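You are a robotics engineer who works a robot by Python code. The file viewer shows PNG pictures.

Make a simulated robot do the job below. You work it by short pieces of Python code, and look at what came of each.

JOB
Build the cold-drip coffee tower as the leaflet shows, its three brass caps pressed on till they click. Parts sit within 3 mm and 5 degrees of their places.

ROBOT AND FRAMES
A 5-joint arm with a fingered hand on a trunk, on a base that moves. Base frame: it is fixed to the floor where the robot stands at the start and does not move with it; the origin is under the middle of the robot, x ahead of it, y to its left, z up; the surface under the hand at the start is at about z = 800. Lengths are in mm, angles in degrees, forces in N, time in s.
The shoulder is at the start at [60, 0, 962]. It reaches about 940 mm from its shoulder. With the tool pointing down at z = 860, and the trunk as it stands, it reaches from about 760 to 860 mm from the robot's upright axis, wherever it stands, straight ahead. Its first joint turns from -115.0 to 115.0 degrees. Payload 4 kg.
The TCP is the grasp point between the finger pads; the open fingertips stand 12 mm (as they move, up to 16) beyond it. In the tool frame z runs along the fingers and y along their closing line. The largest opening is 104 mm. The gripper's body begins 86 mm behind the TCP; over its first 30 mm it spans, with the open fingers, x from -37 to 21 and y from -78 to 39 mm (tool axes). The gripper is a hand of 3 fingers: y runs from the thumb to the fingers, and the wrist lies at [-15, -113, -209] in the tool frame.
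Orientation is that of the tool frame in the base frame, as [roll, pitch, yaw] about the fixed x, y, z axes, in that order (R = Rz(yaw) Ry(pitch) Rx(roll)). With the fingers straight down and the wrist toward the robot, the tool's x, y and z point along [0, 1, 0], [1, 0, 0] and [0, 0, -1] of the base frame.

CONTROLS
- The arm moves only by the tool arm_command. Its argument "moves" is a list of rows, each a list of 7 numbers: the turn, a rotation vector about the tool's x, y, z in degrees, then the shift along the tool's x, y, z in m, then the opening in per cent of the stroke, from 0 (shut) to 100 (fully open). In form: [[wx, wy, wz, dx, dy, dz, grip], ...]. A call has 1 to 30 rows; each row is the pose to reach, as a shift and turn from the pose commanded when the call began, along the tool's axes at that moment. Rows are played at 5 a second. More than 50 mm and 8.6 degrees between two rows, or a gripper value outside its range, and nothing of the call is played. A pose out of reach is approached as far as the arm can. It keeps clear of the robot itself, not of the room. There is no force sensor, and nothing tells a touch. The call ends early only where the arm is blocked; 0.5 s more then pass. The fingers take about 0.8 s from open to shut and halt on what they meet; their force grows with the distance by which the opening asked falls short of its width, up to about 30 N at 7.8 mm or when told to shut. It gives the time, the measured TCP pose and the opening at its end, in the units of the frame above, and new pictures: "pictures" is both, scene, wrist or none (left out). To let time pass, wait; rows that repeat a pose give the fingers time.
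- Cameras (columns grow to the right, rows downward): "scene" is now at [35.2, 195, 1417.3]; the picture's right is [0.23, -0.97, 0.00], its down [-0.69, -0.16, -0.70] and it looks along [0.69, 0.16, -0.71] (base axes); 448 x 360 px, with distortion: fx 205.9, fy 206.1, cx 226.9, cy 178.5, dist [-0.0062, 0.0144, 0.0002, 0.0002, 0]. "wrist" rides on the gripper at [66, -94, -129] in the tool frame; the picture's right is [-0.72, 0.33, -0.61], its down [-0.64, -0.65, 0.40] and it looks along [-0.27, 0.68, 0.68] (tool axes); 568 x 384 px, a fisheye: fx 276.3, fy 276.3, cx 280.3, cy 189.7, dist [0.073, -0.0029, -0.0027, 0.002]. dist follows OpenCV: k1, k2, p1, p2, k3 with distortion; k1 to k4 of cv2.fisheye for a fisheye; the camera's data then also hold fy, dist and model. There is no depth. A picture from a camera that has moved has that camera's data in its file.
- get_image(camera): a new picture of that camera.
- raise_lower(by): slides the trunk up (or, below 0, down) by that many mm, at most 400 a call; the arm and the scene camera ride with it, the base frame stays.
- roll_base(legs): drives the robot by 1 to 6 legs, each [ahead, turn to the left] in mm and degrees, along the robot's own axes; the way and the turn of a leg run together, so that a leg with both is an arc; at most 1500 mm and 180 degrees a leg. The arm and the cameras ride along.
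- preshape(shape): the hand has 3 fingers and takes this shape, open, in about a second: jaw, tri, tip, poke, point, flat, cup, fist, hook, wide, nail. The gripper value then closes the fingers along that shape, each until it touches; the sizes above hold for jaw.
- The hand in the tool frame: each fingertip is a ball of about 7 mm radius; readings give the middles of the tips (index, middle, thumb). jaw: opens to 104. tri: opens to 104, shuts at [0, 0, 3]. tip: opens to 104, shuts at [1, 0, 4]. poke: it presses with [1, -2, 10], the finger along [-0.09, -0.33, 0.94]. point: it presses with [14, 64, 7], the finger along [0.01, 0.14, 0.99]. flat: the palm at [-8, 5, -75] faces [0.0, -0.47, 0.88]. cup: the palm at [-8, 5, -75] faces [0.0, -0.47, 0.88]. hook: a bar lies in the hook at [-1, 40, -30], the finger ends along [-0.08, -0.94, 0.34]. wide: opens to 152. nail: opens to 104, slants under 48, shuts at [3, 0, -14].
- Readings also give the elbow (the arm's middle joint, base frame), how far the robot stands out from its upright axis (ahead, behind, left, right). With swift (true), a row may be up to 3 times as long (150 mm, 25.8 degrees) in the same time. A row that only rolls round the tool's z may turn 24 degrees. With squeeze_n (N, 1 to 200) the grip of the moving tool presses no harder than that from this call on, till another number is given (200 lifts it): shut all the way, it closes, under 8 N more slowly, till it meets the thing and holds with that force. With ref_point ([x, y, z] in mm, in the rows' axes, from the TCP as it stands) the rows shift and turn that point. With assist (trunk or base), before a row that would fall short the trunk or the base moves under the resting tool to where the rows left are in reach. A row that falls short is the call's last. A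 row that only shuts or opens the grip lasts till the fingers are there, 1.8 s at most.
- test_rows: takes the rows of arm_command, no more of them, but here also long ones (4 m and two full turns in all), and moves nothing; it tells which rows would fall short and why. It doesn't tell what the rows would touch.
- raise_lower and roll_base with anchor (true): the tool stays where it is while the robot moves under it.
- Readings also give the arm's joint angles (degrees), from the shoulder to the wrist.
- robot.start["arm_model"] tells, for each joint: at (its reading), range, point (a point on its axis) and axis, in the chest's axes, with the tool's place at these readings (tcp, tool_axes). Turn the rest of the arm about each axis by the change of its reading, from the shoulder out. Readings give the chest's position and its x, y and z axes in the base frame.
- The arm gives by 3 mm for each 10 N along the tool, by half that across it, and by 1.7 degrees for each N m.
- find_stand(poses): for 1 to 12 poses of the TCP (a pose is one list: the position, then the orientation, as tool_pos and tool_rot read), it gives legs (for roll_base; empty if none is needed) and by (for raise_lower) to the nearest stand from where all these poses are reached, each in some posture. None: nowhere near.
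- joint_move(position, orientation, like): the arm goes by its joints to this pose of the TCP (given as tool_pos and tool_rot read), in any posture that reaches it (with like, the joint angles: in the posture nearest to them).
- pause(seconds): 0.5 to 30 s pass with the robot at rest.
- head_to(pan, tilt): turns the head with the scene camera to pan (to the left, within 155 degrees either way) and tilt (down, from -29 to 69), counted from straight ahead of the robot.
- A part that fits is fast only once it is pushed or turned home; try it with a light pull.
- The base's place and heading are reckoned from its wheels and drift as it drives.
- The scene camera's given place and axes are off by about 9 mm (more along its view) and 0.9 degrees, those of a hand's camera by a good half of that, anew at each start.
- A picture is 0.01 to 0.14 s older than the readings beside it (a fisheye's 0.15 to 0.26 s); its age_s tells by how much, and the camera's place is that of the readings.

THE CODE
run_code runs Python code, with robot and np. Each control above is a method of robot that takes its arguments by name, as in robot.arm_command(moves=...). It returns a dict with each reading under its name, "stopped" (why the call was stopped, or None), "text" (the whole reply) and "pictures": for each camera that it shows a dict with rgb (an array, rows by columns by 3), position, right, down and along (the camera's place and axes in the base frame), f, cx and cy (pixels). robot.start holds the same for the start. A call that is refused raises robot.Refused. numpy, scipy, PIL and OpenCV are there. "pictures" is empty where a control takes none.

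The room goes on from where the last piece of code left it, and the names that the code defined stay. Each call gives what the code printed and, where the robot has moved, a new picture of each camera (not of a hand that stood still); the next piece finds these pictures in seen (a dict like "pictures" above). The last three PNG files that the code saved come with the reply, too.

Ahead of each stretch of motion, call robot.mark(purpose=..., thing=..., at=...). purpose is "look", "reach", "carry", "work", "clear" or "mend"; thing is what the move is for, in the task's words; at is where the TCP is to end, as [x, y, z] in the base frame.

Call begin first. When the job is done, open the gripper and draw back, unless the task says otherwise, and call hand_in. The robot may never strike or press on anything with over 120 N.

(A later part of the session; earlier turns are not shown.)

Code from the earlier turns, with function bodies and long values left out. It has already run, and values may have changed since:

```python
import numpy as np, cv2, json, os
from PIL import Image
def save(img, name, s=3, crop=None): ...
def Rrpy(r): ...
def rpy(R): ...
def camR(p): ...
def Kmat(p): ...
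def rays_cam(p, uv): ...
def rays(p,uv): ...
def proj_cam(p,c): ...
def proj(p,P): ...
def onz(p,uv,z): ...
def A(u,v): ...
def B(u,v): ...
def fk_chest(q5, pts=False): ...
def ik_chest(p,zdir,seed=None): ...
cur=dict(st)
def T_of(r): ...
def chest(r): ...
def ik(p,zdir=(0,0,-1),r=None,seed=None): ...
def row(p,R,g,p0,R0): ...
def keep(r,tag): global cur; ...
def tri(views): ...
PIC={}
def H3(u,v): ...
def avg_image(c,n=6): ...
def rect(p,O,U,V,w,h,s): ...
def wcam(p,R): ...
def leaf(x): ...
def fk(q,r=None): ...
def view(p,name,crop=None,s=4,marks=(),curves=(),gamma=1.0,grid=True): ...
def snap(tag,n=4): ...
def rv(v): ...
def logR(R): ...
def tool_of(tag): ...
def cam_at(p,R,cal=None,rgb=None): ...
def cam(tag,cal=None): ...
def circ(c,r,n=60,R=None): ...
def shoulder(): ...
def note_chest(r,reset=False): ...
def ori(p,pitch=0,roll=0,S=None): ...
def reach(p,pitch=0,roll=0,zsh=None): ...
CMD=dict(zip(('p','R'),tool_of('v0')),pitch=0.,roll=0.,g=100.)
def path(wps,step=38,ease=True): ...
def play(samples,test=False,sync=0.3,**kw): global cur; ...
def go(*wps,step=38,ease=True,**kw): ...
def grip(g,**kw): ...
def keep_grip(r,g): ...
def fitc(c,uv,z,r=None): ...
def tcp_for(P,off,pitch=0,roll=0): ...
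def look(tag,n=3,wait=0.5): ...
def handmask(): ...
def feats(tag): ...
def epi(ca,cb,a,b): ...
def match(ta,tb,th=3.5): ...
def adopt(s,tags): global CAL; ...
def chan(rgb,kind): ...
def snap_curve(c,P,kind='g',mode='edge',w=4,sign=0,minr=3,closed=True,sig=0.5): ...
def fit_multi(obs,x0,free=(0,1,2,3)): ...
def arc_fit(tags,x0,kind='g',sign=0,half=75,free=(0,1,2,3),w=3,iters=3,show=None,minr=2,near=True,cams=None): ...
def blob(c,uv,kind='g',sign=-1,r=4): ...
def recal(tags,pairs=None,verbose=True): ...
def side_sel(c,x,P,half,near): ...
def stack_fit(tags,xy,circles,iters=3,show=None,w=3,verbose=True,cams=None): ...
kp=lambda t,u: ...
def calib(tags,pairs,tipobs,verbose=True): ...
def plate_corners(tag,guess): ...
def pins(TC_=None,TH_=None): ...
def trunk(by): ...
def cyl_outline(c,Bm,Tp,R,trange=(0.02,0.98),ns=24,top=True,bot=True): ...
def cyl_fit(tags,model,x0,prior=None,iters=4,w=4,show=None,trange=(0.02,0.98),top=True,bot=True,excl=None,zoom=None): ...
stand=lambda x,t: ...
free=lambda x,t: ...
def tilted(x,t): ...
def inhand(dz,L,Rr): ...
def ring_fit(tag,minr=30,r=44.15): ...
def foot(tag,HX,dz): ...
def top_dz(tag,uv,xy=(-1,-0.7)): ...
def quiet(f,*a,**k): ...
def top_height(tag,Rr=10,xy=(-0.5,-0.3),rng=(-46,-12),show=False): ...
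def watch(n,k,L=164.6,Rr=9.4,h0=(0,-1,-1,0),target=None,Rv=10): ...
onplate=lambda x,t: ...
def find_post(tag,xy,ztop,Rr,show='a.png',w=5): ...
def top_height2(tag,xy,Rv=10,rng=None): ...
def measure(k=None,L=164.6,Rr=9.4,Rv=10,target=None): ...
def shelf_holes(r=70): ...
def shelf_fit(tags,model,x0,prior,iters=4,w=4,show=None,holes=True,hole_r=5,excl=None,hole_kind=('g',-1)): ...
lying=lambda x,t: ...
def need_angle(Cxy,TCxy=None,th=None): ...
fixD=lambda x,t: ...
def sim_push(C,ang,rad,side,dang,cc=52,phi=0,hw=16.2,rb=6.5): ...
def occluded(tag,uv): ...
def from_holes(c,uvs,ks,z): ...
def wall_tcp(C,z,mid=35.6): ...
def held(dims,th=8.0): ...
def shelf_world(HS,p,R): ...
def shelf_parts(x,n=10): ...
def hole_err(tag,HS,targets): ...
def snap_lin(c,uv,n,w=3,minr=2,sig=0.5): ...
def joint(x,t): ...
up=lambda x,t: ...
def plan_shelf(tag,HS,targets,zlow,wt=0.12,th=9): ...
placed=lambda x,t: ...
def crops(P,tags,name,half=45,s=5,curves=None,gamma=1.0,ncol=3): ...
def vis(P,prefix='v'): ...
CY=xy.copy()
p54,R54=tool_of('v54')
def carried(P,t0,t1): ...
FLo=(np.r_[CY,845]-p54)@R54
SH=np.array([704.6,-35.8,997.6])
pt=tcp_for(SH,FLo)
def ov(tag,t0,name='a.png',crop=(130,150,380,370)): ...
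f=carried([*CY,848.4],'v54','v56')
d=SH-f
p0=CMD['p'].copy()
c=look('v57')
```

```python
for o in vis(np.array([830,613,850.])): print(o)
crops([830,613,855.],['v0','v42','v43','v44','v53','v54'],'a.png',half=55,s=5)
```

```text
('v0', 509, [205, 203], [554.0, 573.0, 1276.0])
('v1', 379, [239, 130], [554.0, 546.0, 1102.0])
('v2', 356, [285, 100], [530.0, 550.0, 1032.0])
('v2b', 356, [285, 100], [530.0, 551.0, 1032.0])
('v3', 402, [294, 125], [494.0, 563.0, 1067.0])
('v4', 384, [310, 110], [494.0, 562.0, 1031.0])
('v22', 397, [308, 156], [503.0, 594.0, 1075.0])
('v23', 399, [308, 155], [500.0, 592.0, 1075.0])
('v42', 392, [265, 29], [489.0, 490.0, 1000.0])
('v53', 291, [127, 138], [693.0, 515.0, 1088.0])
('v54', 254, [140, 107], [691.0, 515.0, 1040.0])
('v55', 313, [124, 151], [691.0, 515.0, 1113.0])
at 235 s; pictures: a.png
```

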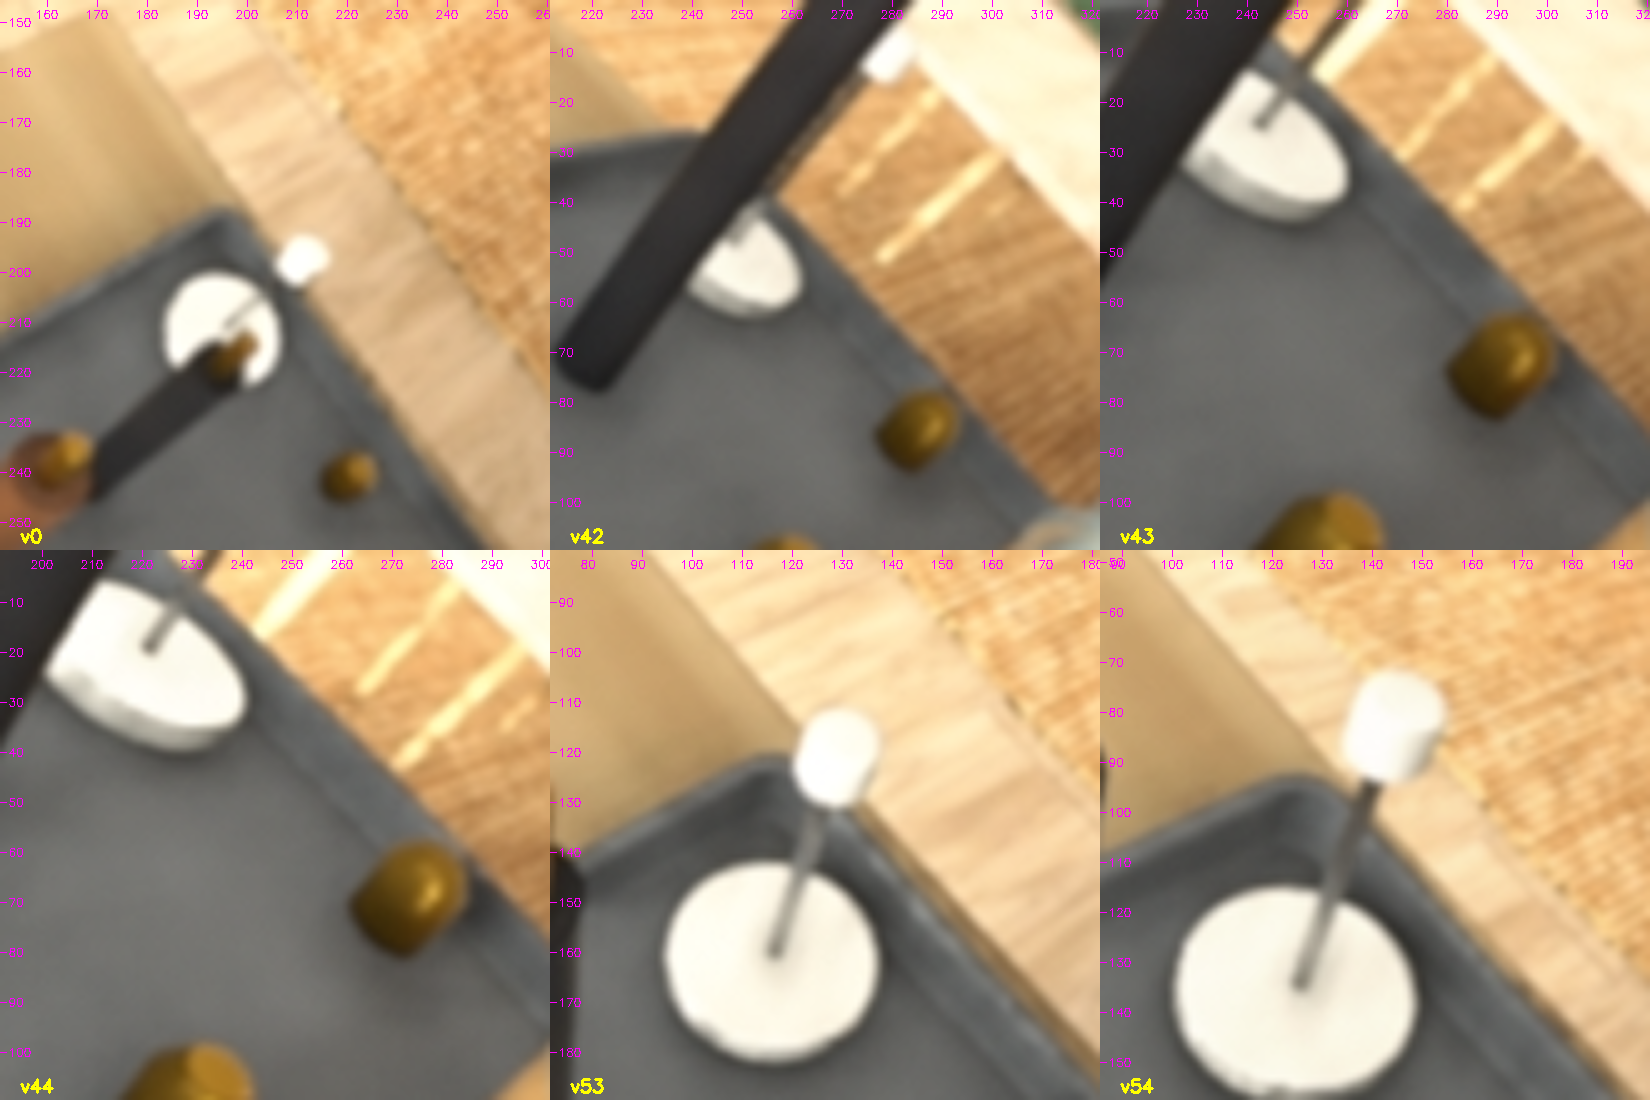

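```python
b=tri([(cam('v53'),[116.5,160.5]),(cam('v54'),[125.5,135]),(cam('v44'),[221.3,19.5]),(cam('v43'),[242.5,24.5]),(cam('v0'),[196,211.3])]); print('stem foot',b)
k=tri([(cam('v53'),[128.7,121]),(cam('v54'),[144.3,82.5]),(cam('v0'),[211,197.3]),(cam('v42'),[277.5,10])]); print('knob',k)
xy,cs=stack_fit(['v53','v54','v55','v44'],b[:2],[dict(z=814,r=22.5,near=False,half=90,kind='g',sign=1),dict(z=808.6,r=22.5,near=True,half=70,kind='g',sign=1,fz=False)],show='b.png')
xk=cyl_fit(['v53','v54','v55','v0','v2','v3'],lambda x,t:(np.r_[x[:2],x[2]],np.r_[x[:2],x[3]],x[4]),[*k[:2],k[2]-6,k[2]+6,7],prior=np.array([3,3,3,3,2]),w=3)
crops(k,['v0','v2','v3','v53','v54','v55'],'a.png',half=25,s=10,curves=[circ([*xk[:2],xk[2]],xk[4],24),circ([*xk[:2],xk[3]],xk[4],24)])
```

```text
stem foot [822.23 611.63 815.87]
knob [823.46 613.11 883.26]
xy [822.42 612.21] [(815.5, 22.3), (808.6, 21.9)] rms 0.56 [(0, 'v53', 36), (0, 'v54', 36), (0, 'v55', 36), (0, 'v44', 29), (1, 'v53', 28), (1, 'v54', 24), (1, 'v55', 28), (1, 'v44', 24)]
fit [821.83 612.16 879.63 890.69   6.42] rms 0.71 [24, 24, 20, 6, 6, 24, 24, 20, 6, 6, 24, 24, 20, 6, 6, 24, 24, 20, 6, 6, 0, 24, 5, 4, 6, 0, 8, 3, 0, 0]
at 235 s; pictures: b.png, a.png
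```

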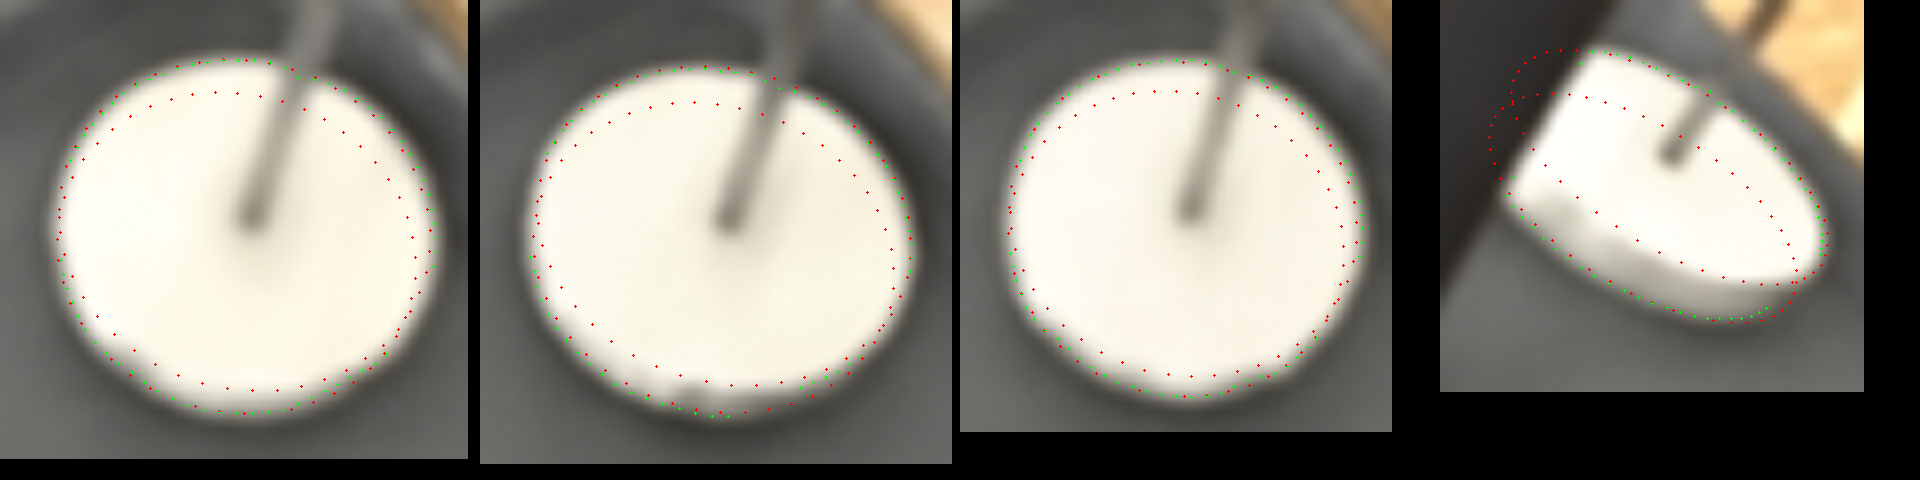

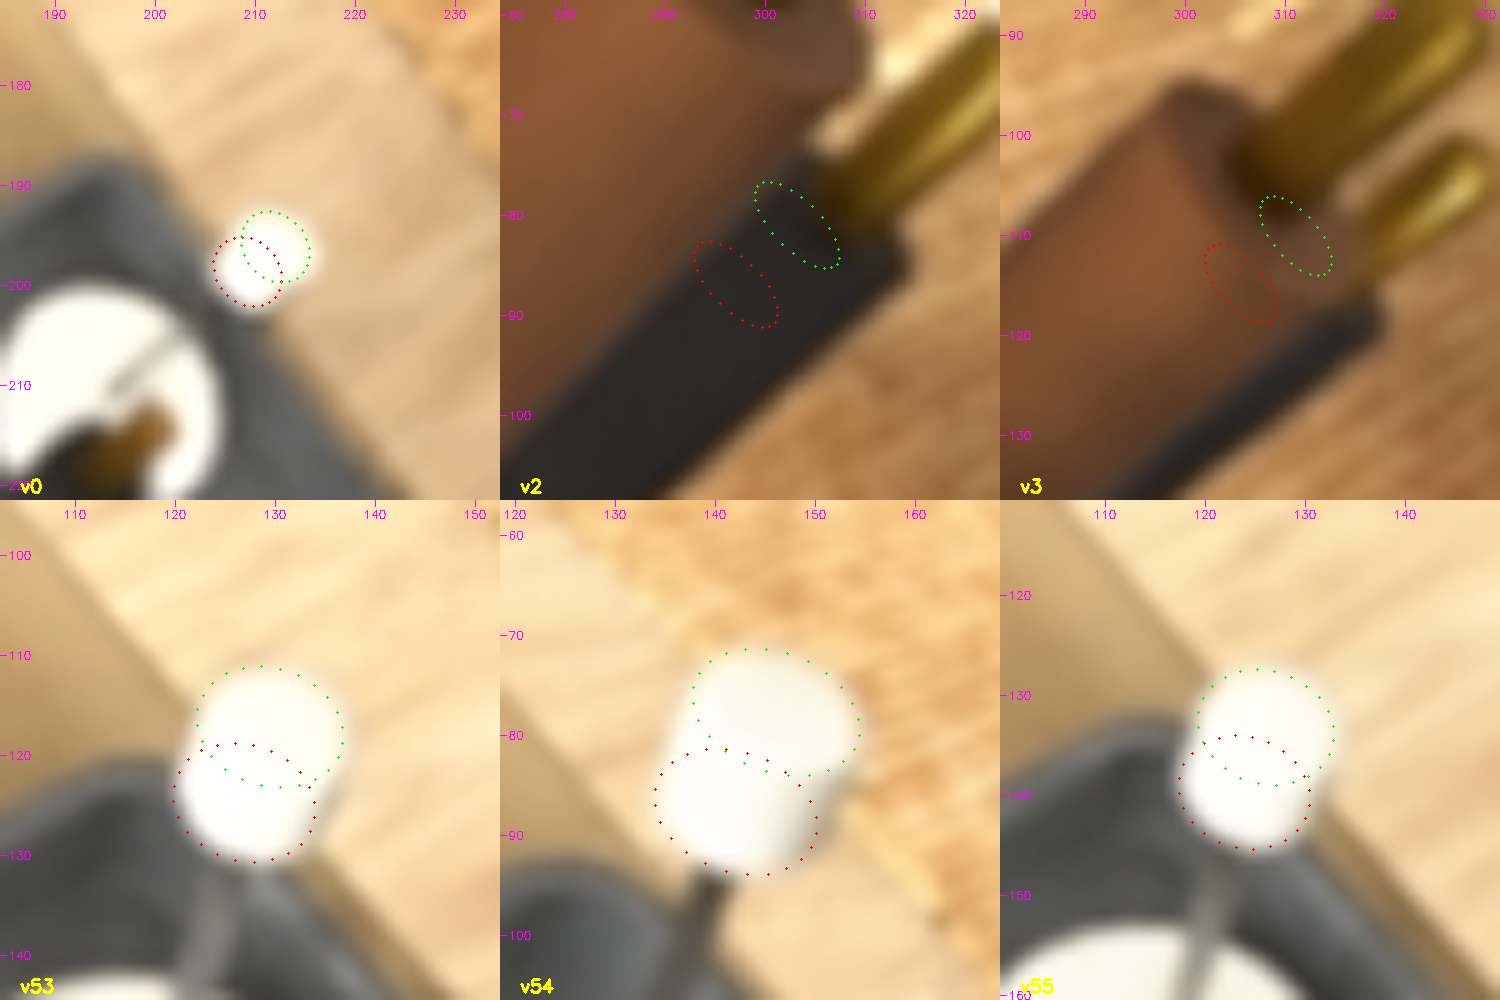

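```python
FI=np.array([822.2,612.2])
pt_=tri([(cam('v53'),[65,125.5]),(cam('v54'),[72,57]),(cam('v55'),[67.5,151])]); print('pin top approx',pt_)
xp=cyl_fit(['v53','v54','v55','v42','v0'],lambda x,t:(np.r_[x[:2],808.6],np.r_[x[:2],x[2]],x[3]),[741,593,945,8],prior=np.array([10,10,10,2]),w=5,show='b.png')
ct=cam_at(np.zeros(3),np.eye(3))
def onx(uv,x=0):
    d=rays(ct,uv); t=(x-ct['position'][0])/d[:,0]; return ct['position']+d*t[:,None]
print(ct['position'])
print([ (t,PIC[t]['r']['finger_gap']) for t in PIC if t.startswith('v')])
```

```text
pin top approx [746.21 595.39 951.96]
fit [745.33 594.29 931.29   8.37] rms 0.87 [24, 24, 20, 6, 6, 23, 24, 20, 6, 6, 24, 22, 20, 6, 6, 16, 19, 20, 0, 0, 24, 24, 9, 6, 6]
[  62.23  -79.74 -127.34]
[('v0', 103.6), ('v1', 78.0), ('v2', 78.0), ('v2b', 80.1), ('v3', 78.9), ('v4', 35.7), ('v5', 35.6), ('v6', 35.5), ('v7', 35.5), ('v8', 36.1), ('v9', 75.5), ('v10', 83.0), ('v11', 47.2), ('v12', 34.7), ('v13', 46.7), ('v14', 46.6), ('v15', 46.5), ('v16', 76.4), ('v17', 52.5), ('v18', 52.5), ('v19', 8.8), ('v20', 8.8), ('v21', 0.0), ('v22', 55.5), ('v23', 14.5), ('v24', 12.6), ('v25', 12.5), ('v26', 13.0), ('v27', 12.2), ('v28', 12.3), ('v29', 12.7), ('v30', 45.3), ('v31', 47.3), ('v32', 47.3), ('v33', 12.7), ('v34', 37.9), ('v35', 15.9), ('v36', 43.5), ('v37', 45.4), ('v38', 45.5), ('v39', 16.5), ('v40', 11.2), ('v41', 55.4), ('v42', 36.5), ('v43', 36.0), ('v44', 37.4), ('v45', 31.9), ('v46', 4.3), ('v47', 4.3), ('v48', 4.5), ('v49', 4.6), ('v50', 4.0), ('v51', 4.0), ('v52', 50.3), ('v53', 80.3), ('v54', 46.0), ('v55', 45.8), ('v56', 45.9), ('v57', 45.8)]
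at 235 s; pictures: none, as the robot has not moved
```

```python
c=cam('v42')
grid=[]
for y in (-20,-40,-60,-80):
    grid.append(proj(ct,np.array([[0,y,z] for z in np.arange(-130,12,4.)])))
for z in (0,-20,-40,-60,-80,-100):
    grid.append(proj(ct,np.array([[0,y,z] for y in np.arange(-90,40,2.)])))
view(c,'a.png',(200,120,520,384),4,curves=[np.vstack(grid[:4]),np.vstack(grid[4:])])
print(proj(ct,np.array([[0,-20,0],[0,-40,-40],[0,-60,-80],[0,-60,-100.]])))
```

```text
[[256.99 286.01]
 [293.33 313.56]
 [368.06 365.36]
 [440.34 361.88]]
at 235 s; pictures: a.png
```

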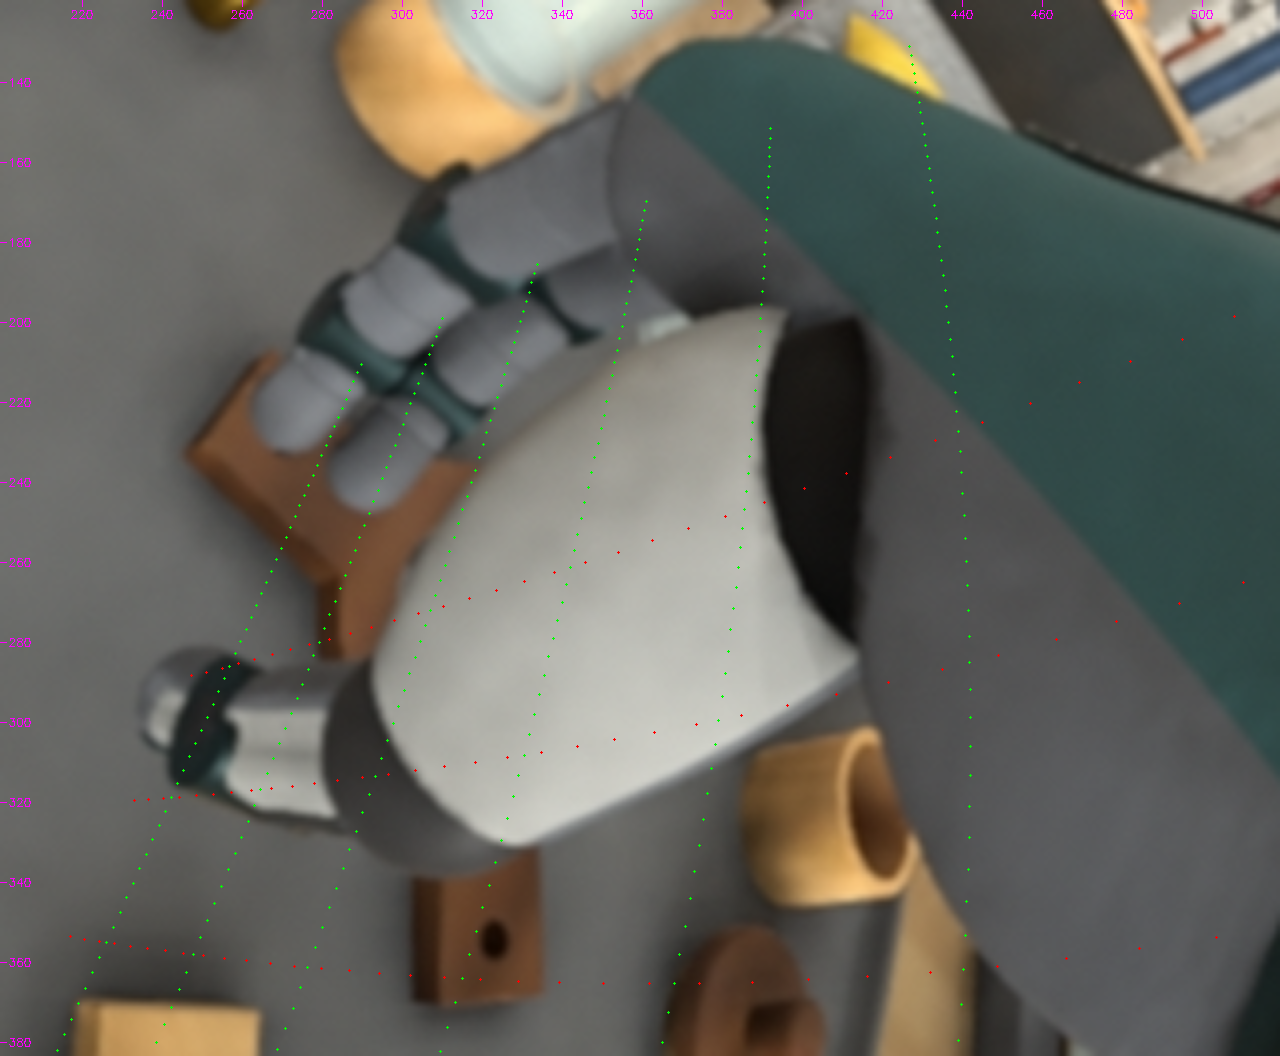

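```python
def handgrid(tag,x,name,crop=(225,150,375,345),s=6):
    g1=[proj(ct,np.array([[x,y,z] for z in np.arange(-60,12,2.)])) for y in (-40,-30,-20,-10,0,10,20,30,40,50)]
    g2=[proj(ct,np.array([[x,y,z] for y in np.arange(-50,52,2.)])) for z in (10,0,-10,-20,-30,-40)]
    return view(cam(tag),name,crop,s,curves=[np.vstack(g1),np.vstack(g2),proj(ct,np.array(PIC[tag]['r']['fingertips']))])
Image.fromarray(np.hstack([handgrid('v19',6,None),handgrid('v19',0,None)])).save('a.png')
print(PIC['v19']['r']['fingertips'])
cc=cam('v56'); a=view(cc,None,(170,220,280,330),8).astype(float); a=np.clip((a-110)*2.6,0,255).astype(np.uint8)
cc=cam('v57'); b=view(cc,None,(170,220,280,330),8).astype(float); b=np.clip((b-110)*2.6,0,255).astype(np.uint8)
Image.fromarray(np.hstack([a,b])).save('b.png')
```

```text
[[4.9, 4.4, 1.9], [-10.9, 8.5, 1.9], [1.6, -5.7, 0.2]]
at 235 s; pictures: a.png, b.png
```

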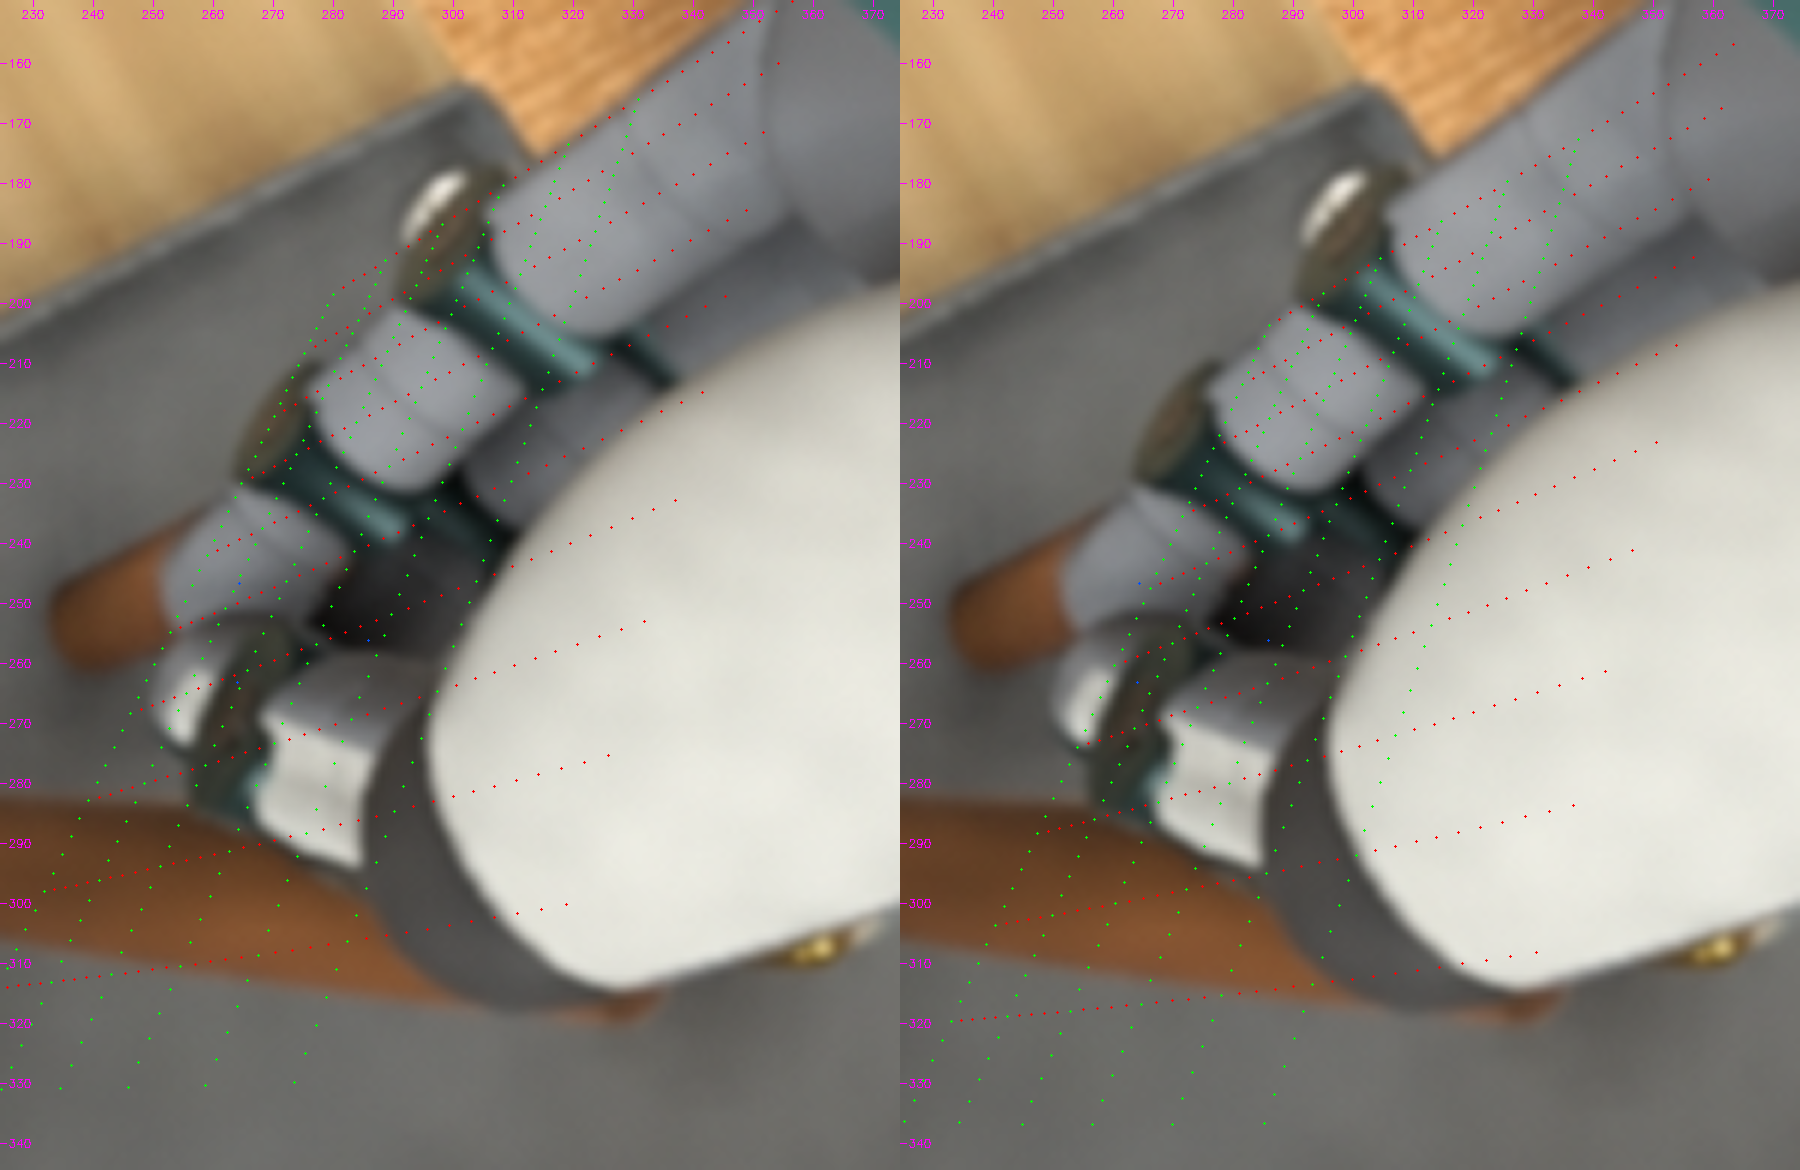

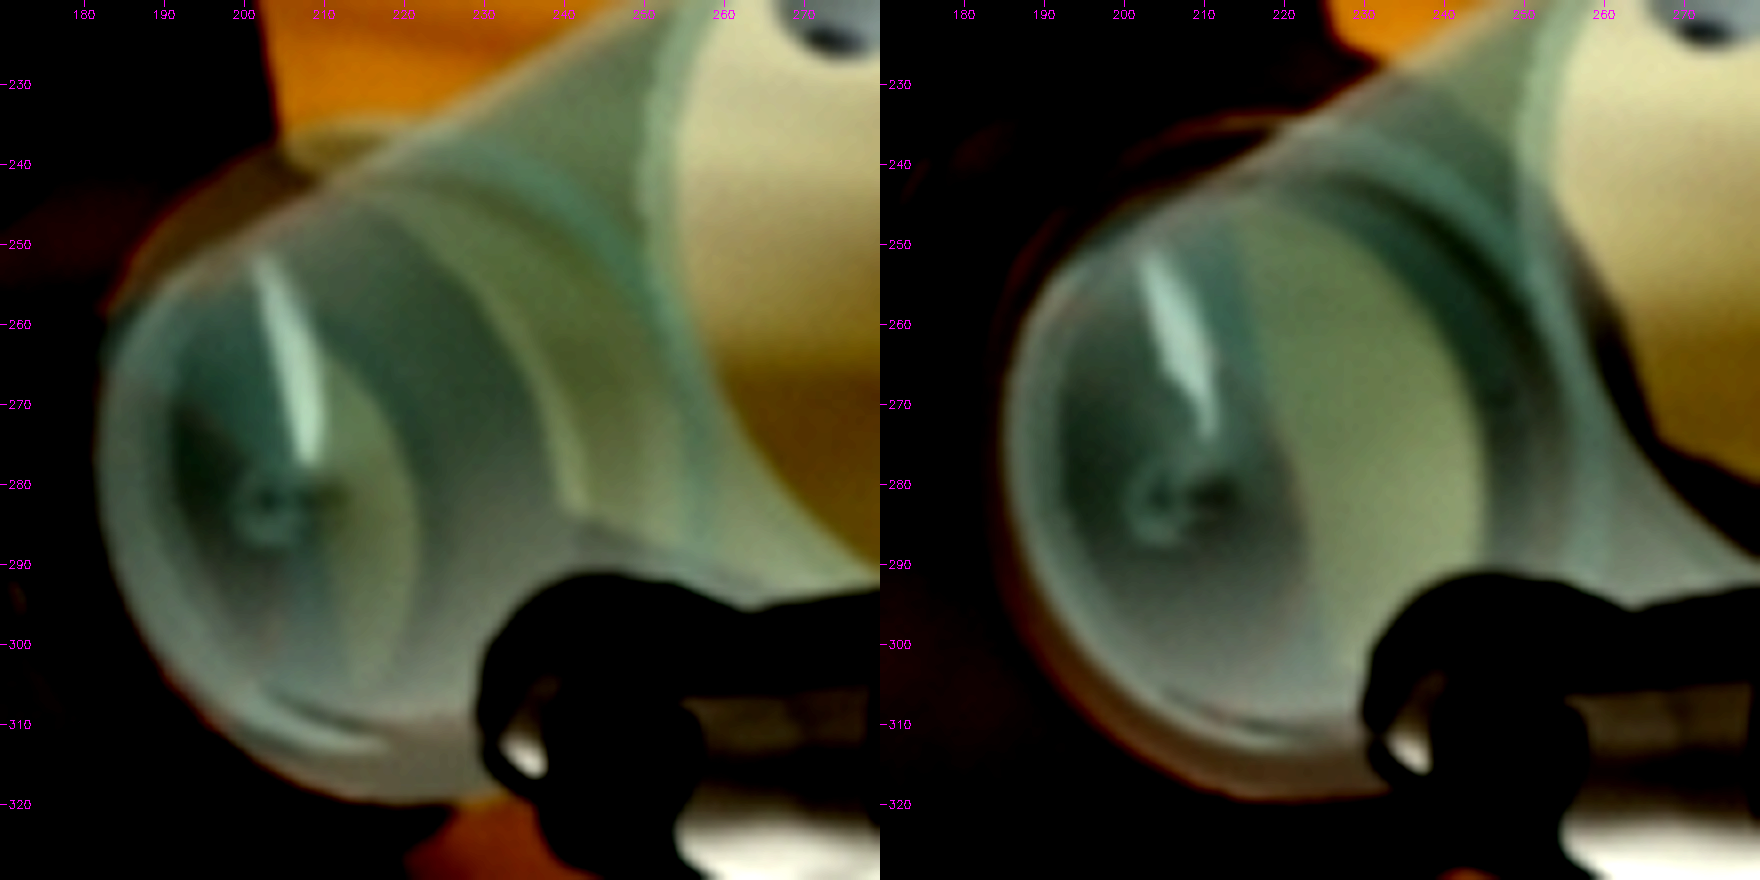

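```python
robot.mark(purpose='clear',thing='glass cylinder',at=(CMD['p']+[0,0,55]).tolist())
p0=CMD['p'].copy()
go(dict(p=p0+[0,0,1.5],g=64),ease=False,sync=0,squeeze_n=200)
go(dict(p=p0+[0,0,55],g=66),sync=0.15)
c=look('v58',wait=0.3)
xy,cs=stack_fit(['v58'],SH[:2],[dict(z=1082,r=27.4,near=False,half=100,kind='c',sign=1,fr=False),dict(z=999,r=33.5,near=True,half=90,kind='c',sign=1,fr=False)],show='b.png')
view(c,'a.png',(130,170,330,370),5,curves=[proj(c,circ([*SH[:2],1081.5],27.4)),proj(c,circ(SH,33.5)),proj(c,circ(SH,43.5))])
```

```text
at [ 704.8  -35.4 1064.6] err [ 0.16 -0.76 -0.01] rot err [ 0.14  0.03 -0.16] gap 54.8 stop None t 235.9 chest z 1192.0
at [ 704.6  -34.5 1118.5] err [-0.04  0.14  0.39] rot err [ 0.22 -0.02 -0.16] gap 68.6 stop None t 237.4 chest z 1192.1
Traceback (most recent call last):
  File "code126", line 5, in <module>
    c=look('v58',wait=0.3)
  File "code22", line 3, in look
    if wait: r=keep(robot.pause(seconds=wait),'pause'); note_chest(r)
                    ~~~~~~~~~~~^^^^^^^^^^^^^^
Refused: 0.3 is not a number from 0.5 to 30
at 237 s; pictures: scene, wrist
```

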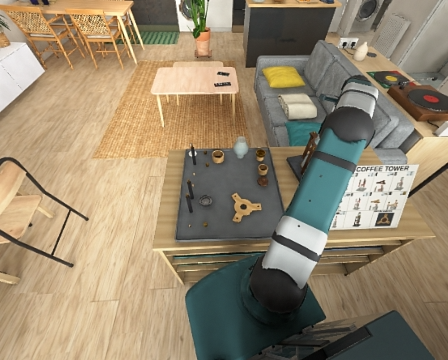

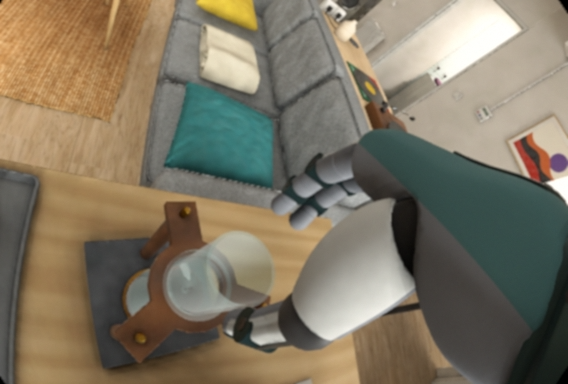

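```python
c=look('v58',wait=0)
xy,cs=stack_fit(['v58'],SH[:2],[dict(z=1082,r=27.4,near=False,half=100,kind='c',sign=1,fr=False),dict(z=999,r=33.5,near=True,half=90,kind='c',sign=1,fr=False)],show='b.png')
view(c,'a.png',(130,170,330,370),5,curves=[proj(c,circ([*SH[:2],1081.5],27.4)),proj(c,circ(SH,33.5)),proj(c,circ(SH,43.5))])
```

```text
xy [704.27 -37.45] [(1081.9, 27.4), (996.9, 33.5)] rms 0.24 [(0, 'v58', 35), (1, 'v58', 34)]
at 237 s; pictures: b.png, a.png
```

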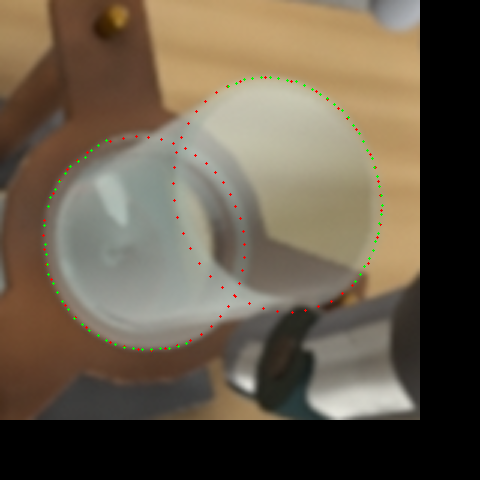

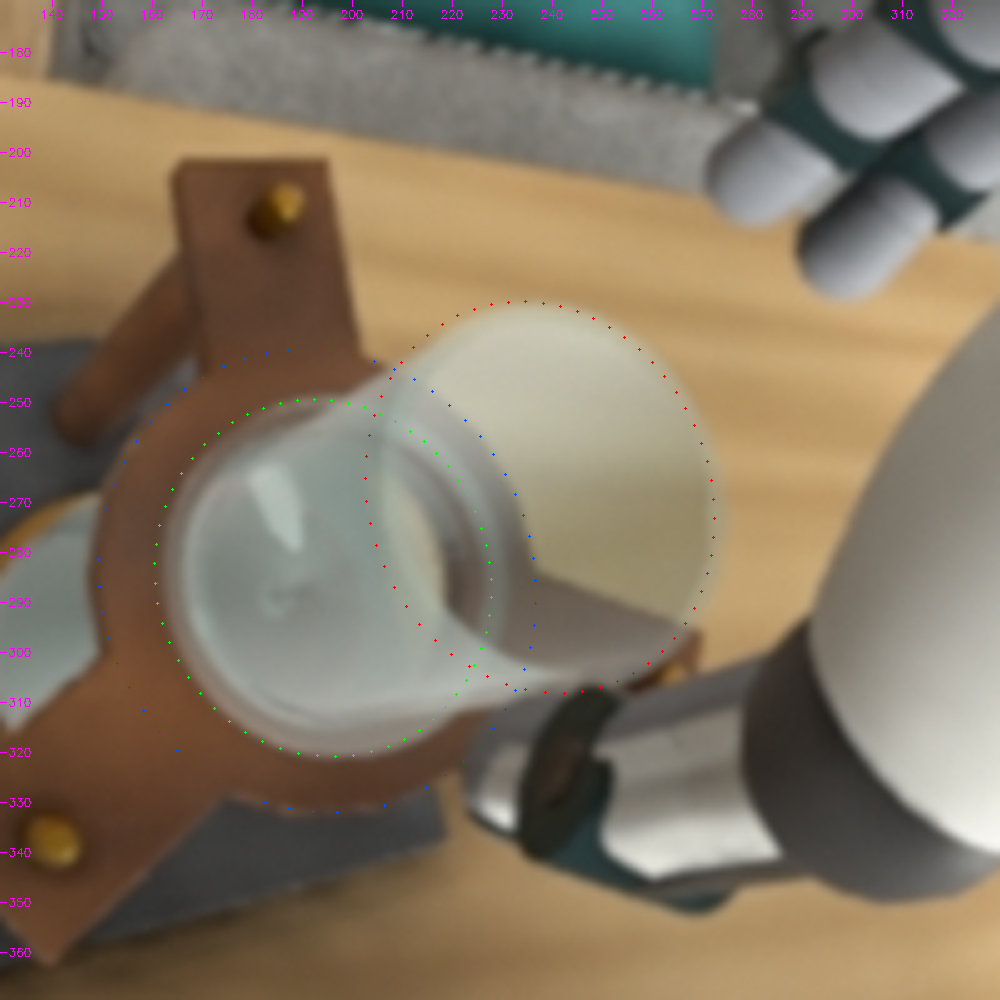

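```python
CT=np.array([704.4,-37.0,1081.9])
KOFF=np.array([-1,-1,3.7])
pg=tcp_for([*FI,886.3],KOFF,4.5); print(pg,reach(pg,4.5),reach(pg+[0,0,30],4.5))
robot.mark(purpose='reach',thing='white filter',at=pg.tolist())
go(dict(p=[725,60,1130],g=50),dict(p=[790,480,1040],pitch=3,g=32),dict(p=pg+[-2,-6,95],pitch=4.5,g=30),dict(p=pg+[0,0,32],pitch=4.5,g=30),sync=0.15)
c=look('v59')
view(c,'a.png',(130,170,330,370),5,curves=[proj(c,circ([*FI,890.5],6.5,20)),proj(c,circ([*FI,879.5],6.5,20)),proj(c,circ([*FI,815.5],22.2))])
```

```text
[822.54 613.38 890.07] 688.5799164477862 684.7608947169268
at [822.5 613.6 922.5] err [-0.04  0.22  0.43] rot err [ 0.06  0.13 -0.02] gap 31.7 stop None t 242.3 chest z 1192.1
at 243 s; pictures: scene, wrist, a.png
```

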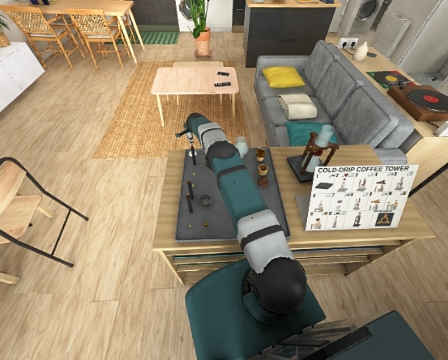

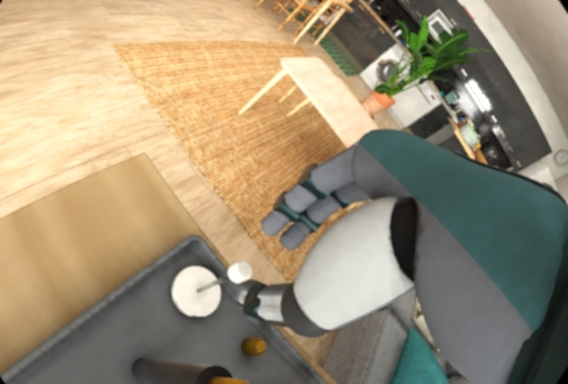

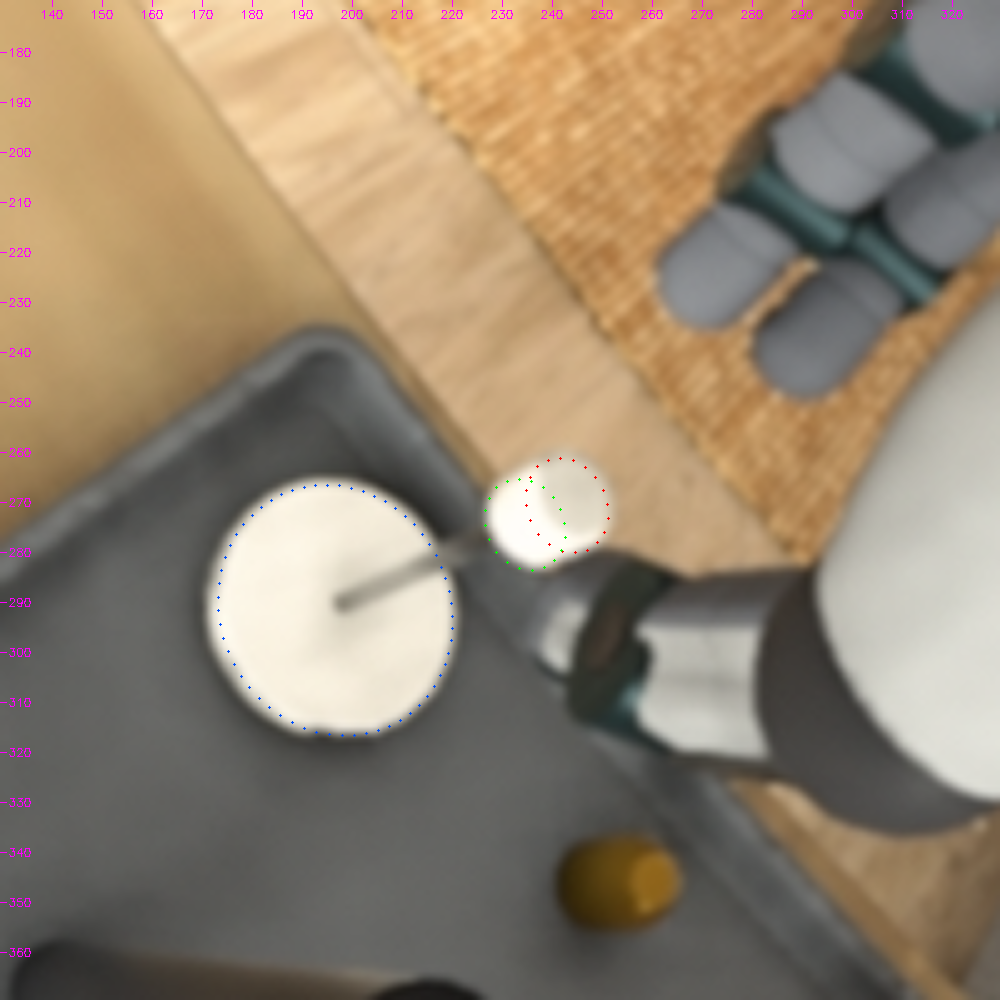

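```python
xy,cs=stack_fit(['v59'],FI,[dict(z=815.5,r=22.5,near=False,half=90,kind='g',sign=1,fz=False),dict(z=808.6,r=22.5,near=True,half=60,kind='g',sign=1,fz=False)])
xy2,cs2=stack_fit(['v59'],FI,[dict(z=890.5,r=6.8,near=False,half=90,kind='y',sign=-1,fz=False),dict(z=879.5,r=6.8,near=True,half=90,kind='g',sign=1,fz=False)],show='b.png',w=2)
c=cam('v59'); print(onz(c,[[198.2,290.3]],815.5))
xk=cyl_fit(['v53','v54','v55','v59'],lambda x,t:(np.r_[x[:2],x[2]],np.r_[x[:2],x[3]],x[4]),[*FI,879.5,890.5,6.7],prior=np.array([1,1,3,3,2]),w=2)
```

```text
xy [822.7  612.51] [(815.5, 22.6), (808.6, 21.8)] rms 0.17 [(0, 'v59', 35), (1, 'v59', 24)]
xy [823.01 612.47] [(890.5, 7.0), (879.5, 6.4)] rms 0.07 [(0, 'v59', 29), (1, 'v59', 26)]
[[823.21 612.31 815.5 ]]
fit [822.32 612.51 879.12 890.16   6.46] rms 0.68 [24, 24, 20, 6, 6, 24, 24, 20, 6, 6, 24, 24, 20, 6, 6, 0, 24, 15, 1, 6]
at 243 s; pictures: b.png
```

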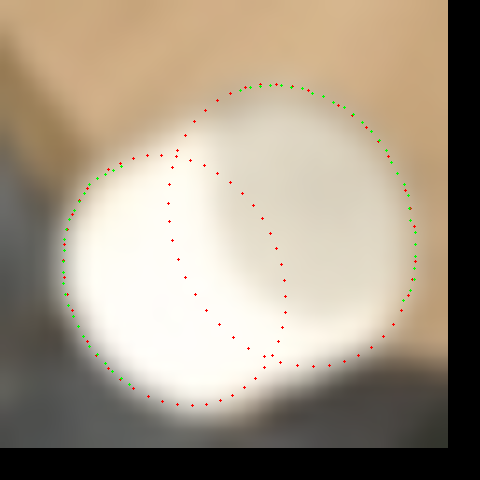

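```python
FI=np.array([822.8,612.5]); KOFF=np.array([-1,0.7,3.7])
pg=tcp_for([*FI,885.5],KOFF,4.5)
robot.mark(purpose='reach',thing='white filter',at=pg.tolist())
p59,R59=tool_of('v59'); e=p59-CMD['p']; print('offset',e)
go(dict(p=pg-0.5*e,g=24),step=16,sync=0)
c=look('v60')
p,R=tool_of('v60'); print('knob in tool',(np.r_[FI,885.5]-p)@R,cur['fingertips'])
view(c,'a.png',(160,190,330,340),6,curves=[proj(c,circ([*FI,890.5],6.6,20)),proj(c,circ([*FI,879.5],6.6,20)),proj(c,circ([*FI,815.5],22.5))])
```

```text
offset [-1.37 -0.23 -0.22]
at [822.1 612.4 888.3] err [-0.12 -0.84 -0.95] rot err [ 0.06  0.13 -0.01] gap 25.7 stop None t 244.1 chest z 1192.1
knob in tool [0.11 1.79 3.06] [[5.2, 19.8, 3.5], [-10.7, 19.8, 2.5], [-0.5, -20.1, 3.3]]
at 245 s; pictures: scene, wrist, a.png
```

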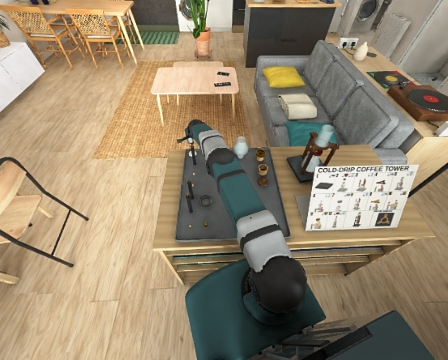

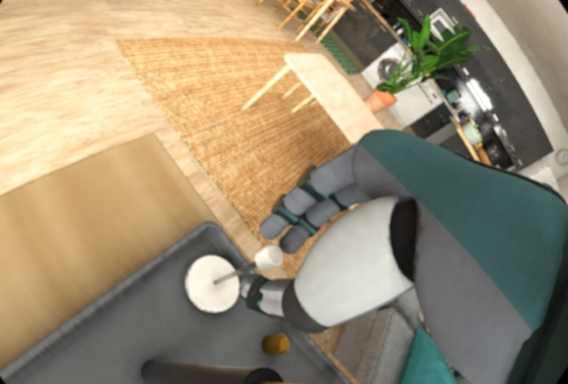

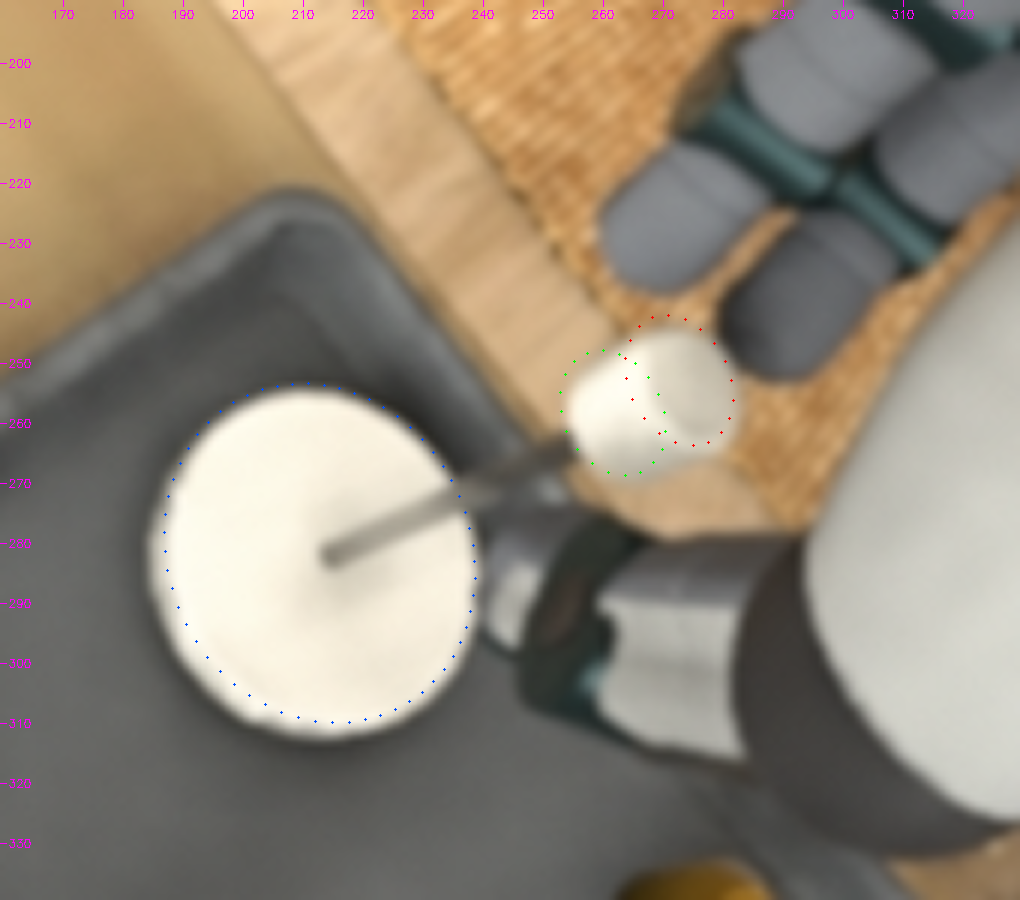

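```python
r=grip(3,squeeze_n=5)
robot.mark(purpose='carry',thing='white filter',at=[704,-37,1088])
p0=CMD['p'].copy()
go(p0+[0,0,40],step=14,sync=0.15)
c=look('v61'); print(cur['fingertips'])
view(c,'a.png',(160,190,330,340),6,curves=[proj(c,carried(circ([*FI,890.5],6.6,20),'v60','v61')),proj(c,carried(circ([*FI,879.5],6.6,20),'v60','v61')),proj(c,carried(circ([*FI,815.5],22.5),'v60','v61'))])
```

```text
gap 9.2 tips [[5.7, 9.6, 4.3], [-11.4, 11.7, 3.4], [0.2, -12.9, 2.8]] pos [822.0, 612.5, 888.8] [175.6, -0.1, 109.0] None
at [821.8 613.2 927.8] err [-0.42 -0.04 -1.45] rot err [-0.03  0.09 -0.01] gap 7.2 stop None t 247.4 chest z 1192.1
[[5.7, 9.6, 4.3], [-11.0, 9.9, 3.6], [-0.3, -11.8, 3.5]]
at 248 s; pictures: scene, wrist, a.png
```

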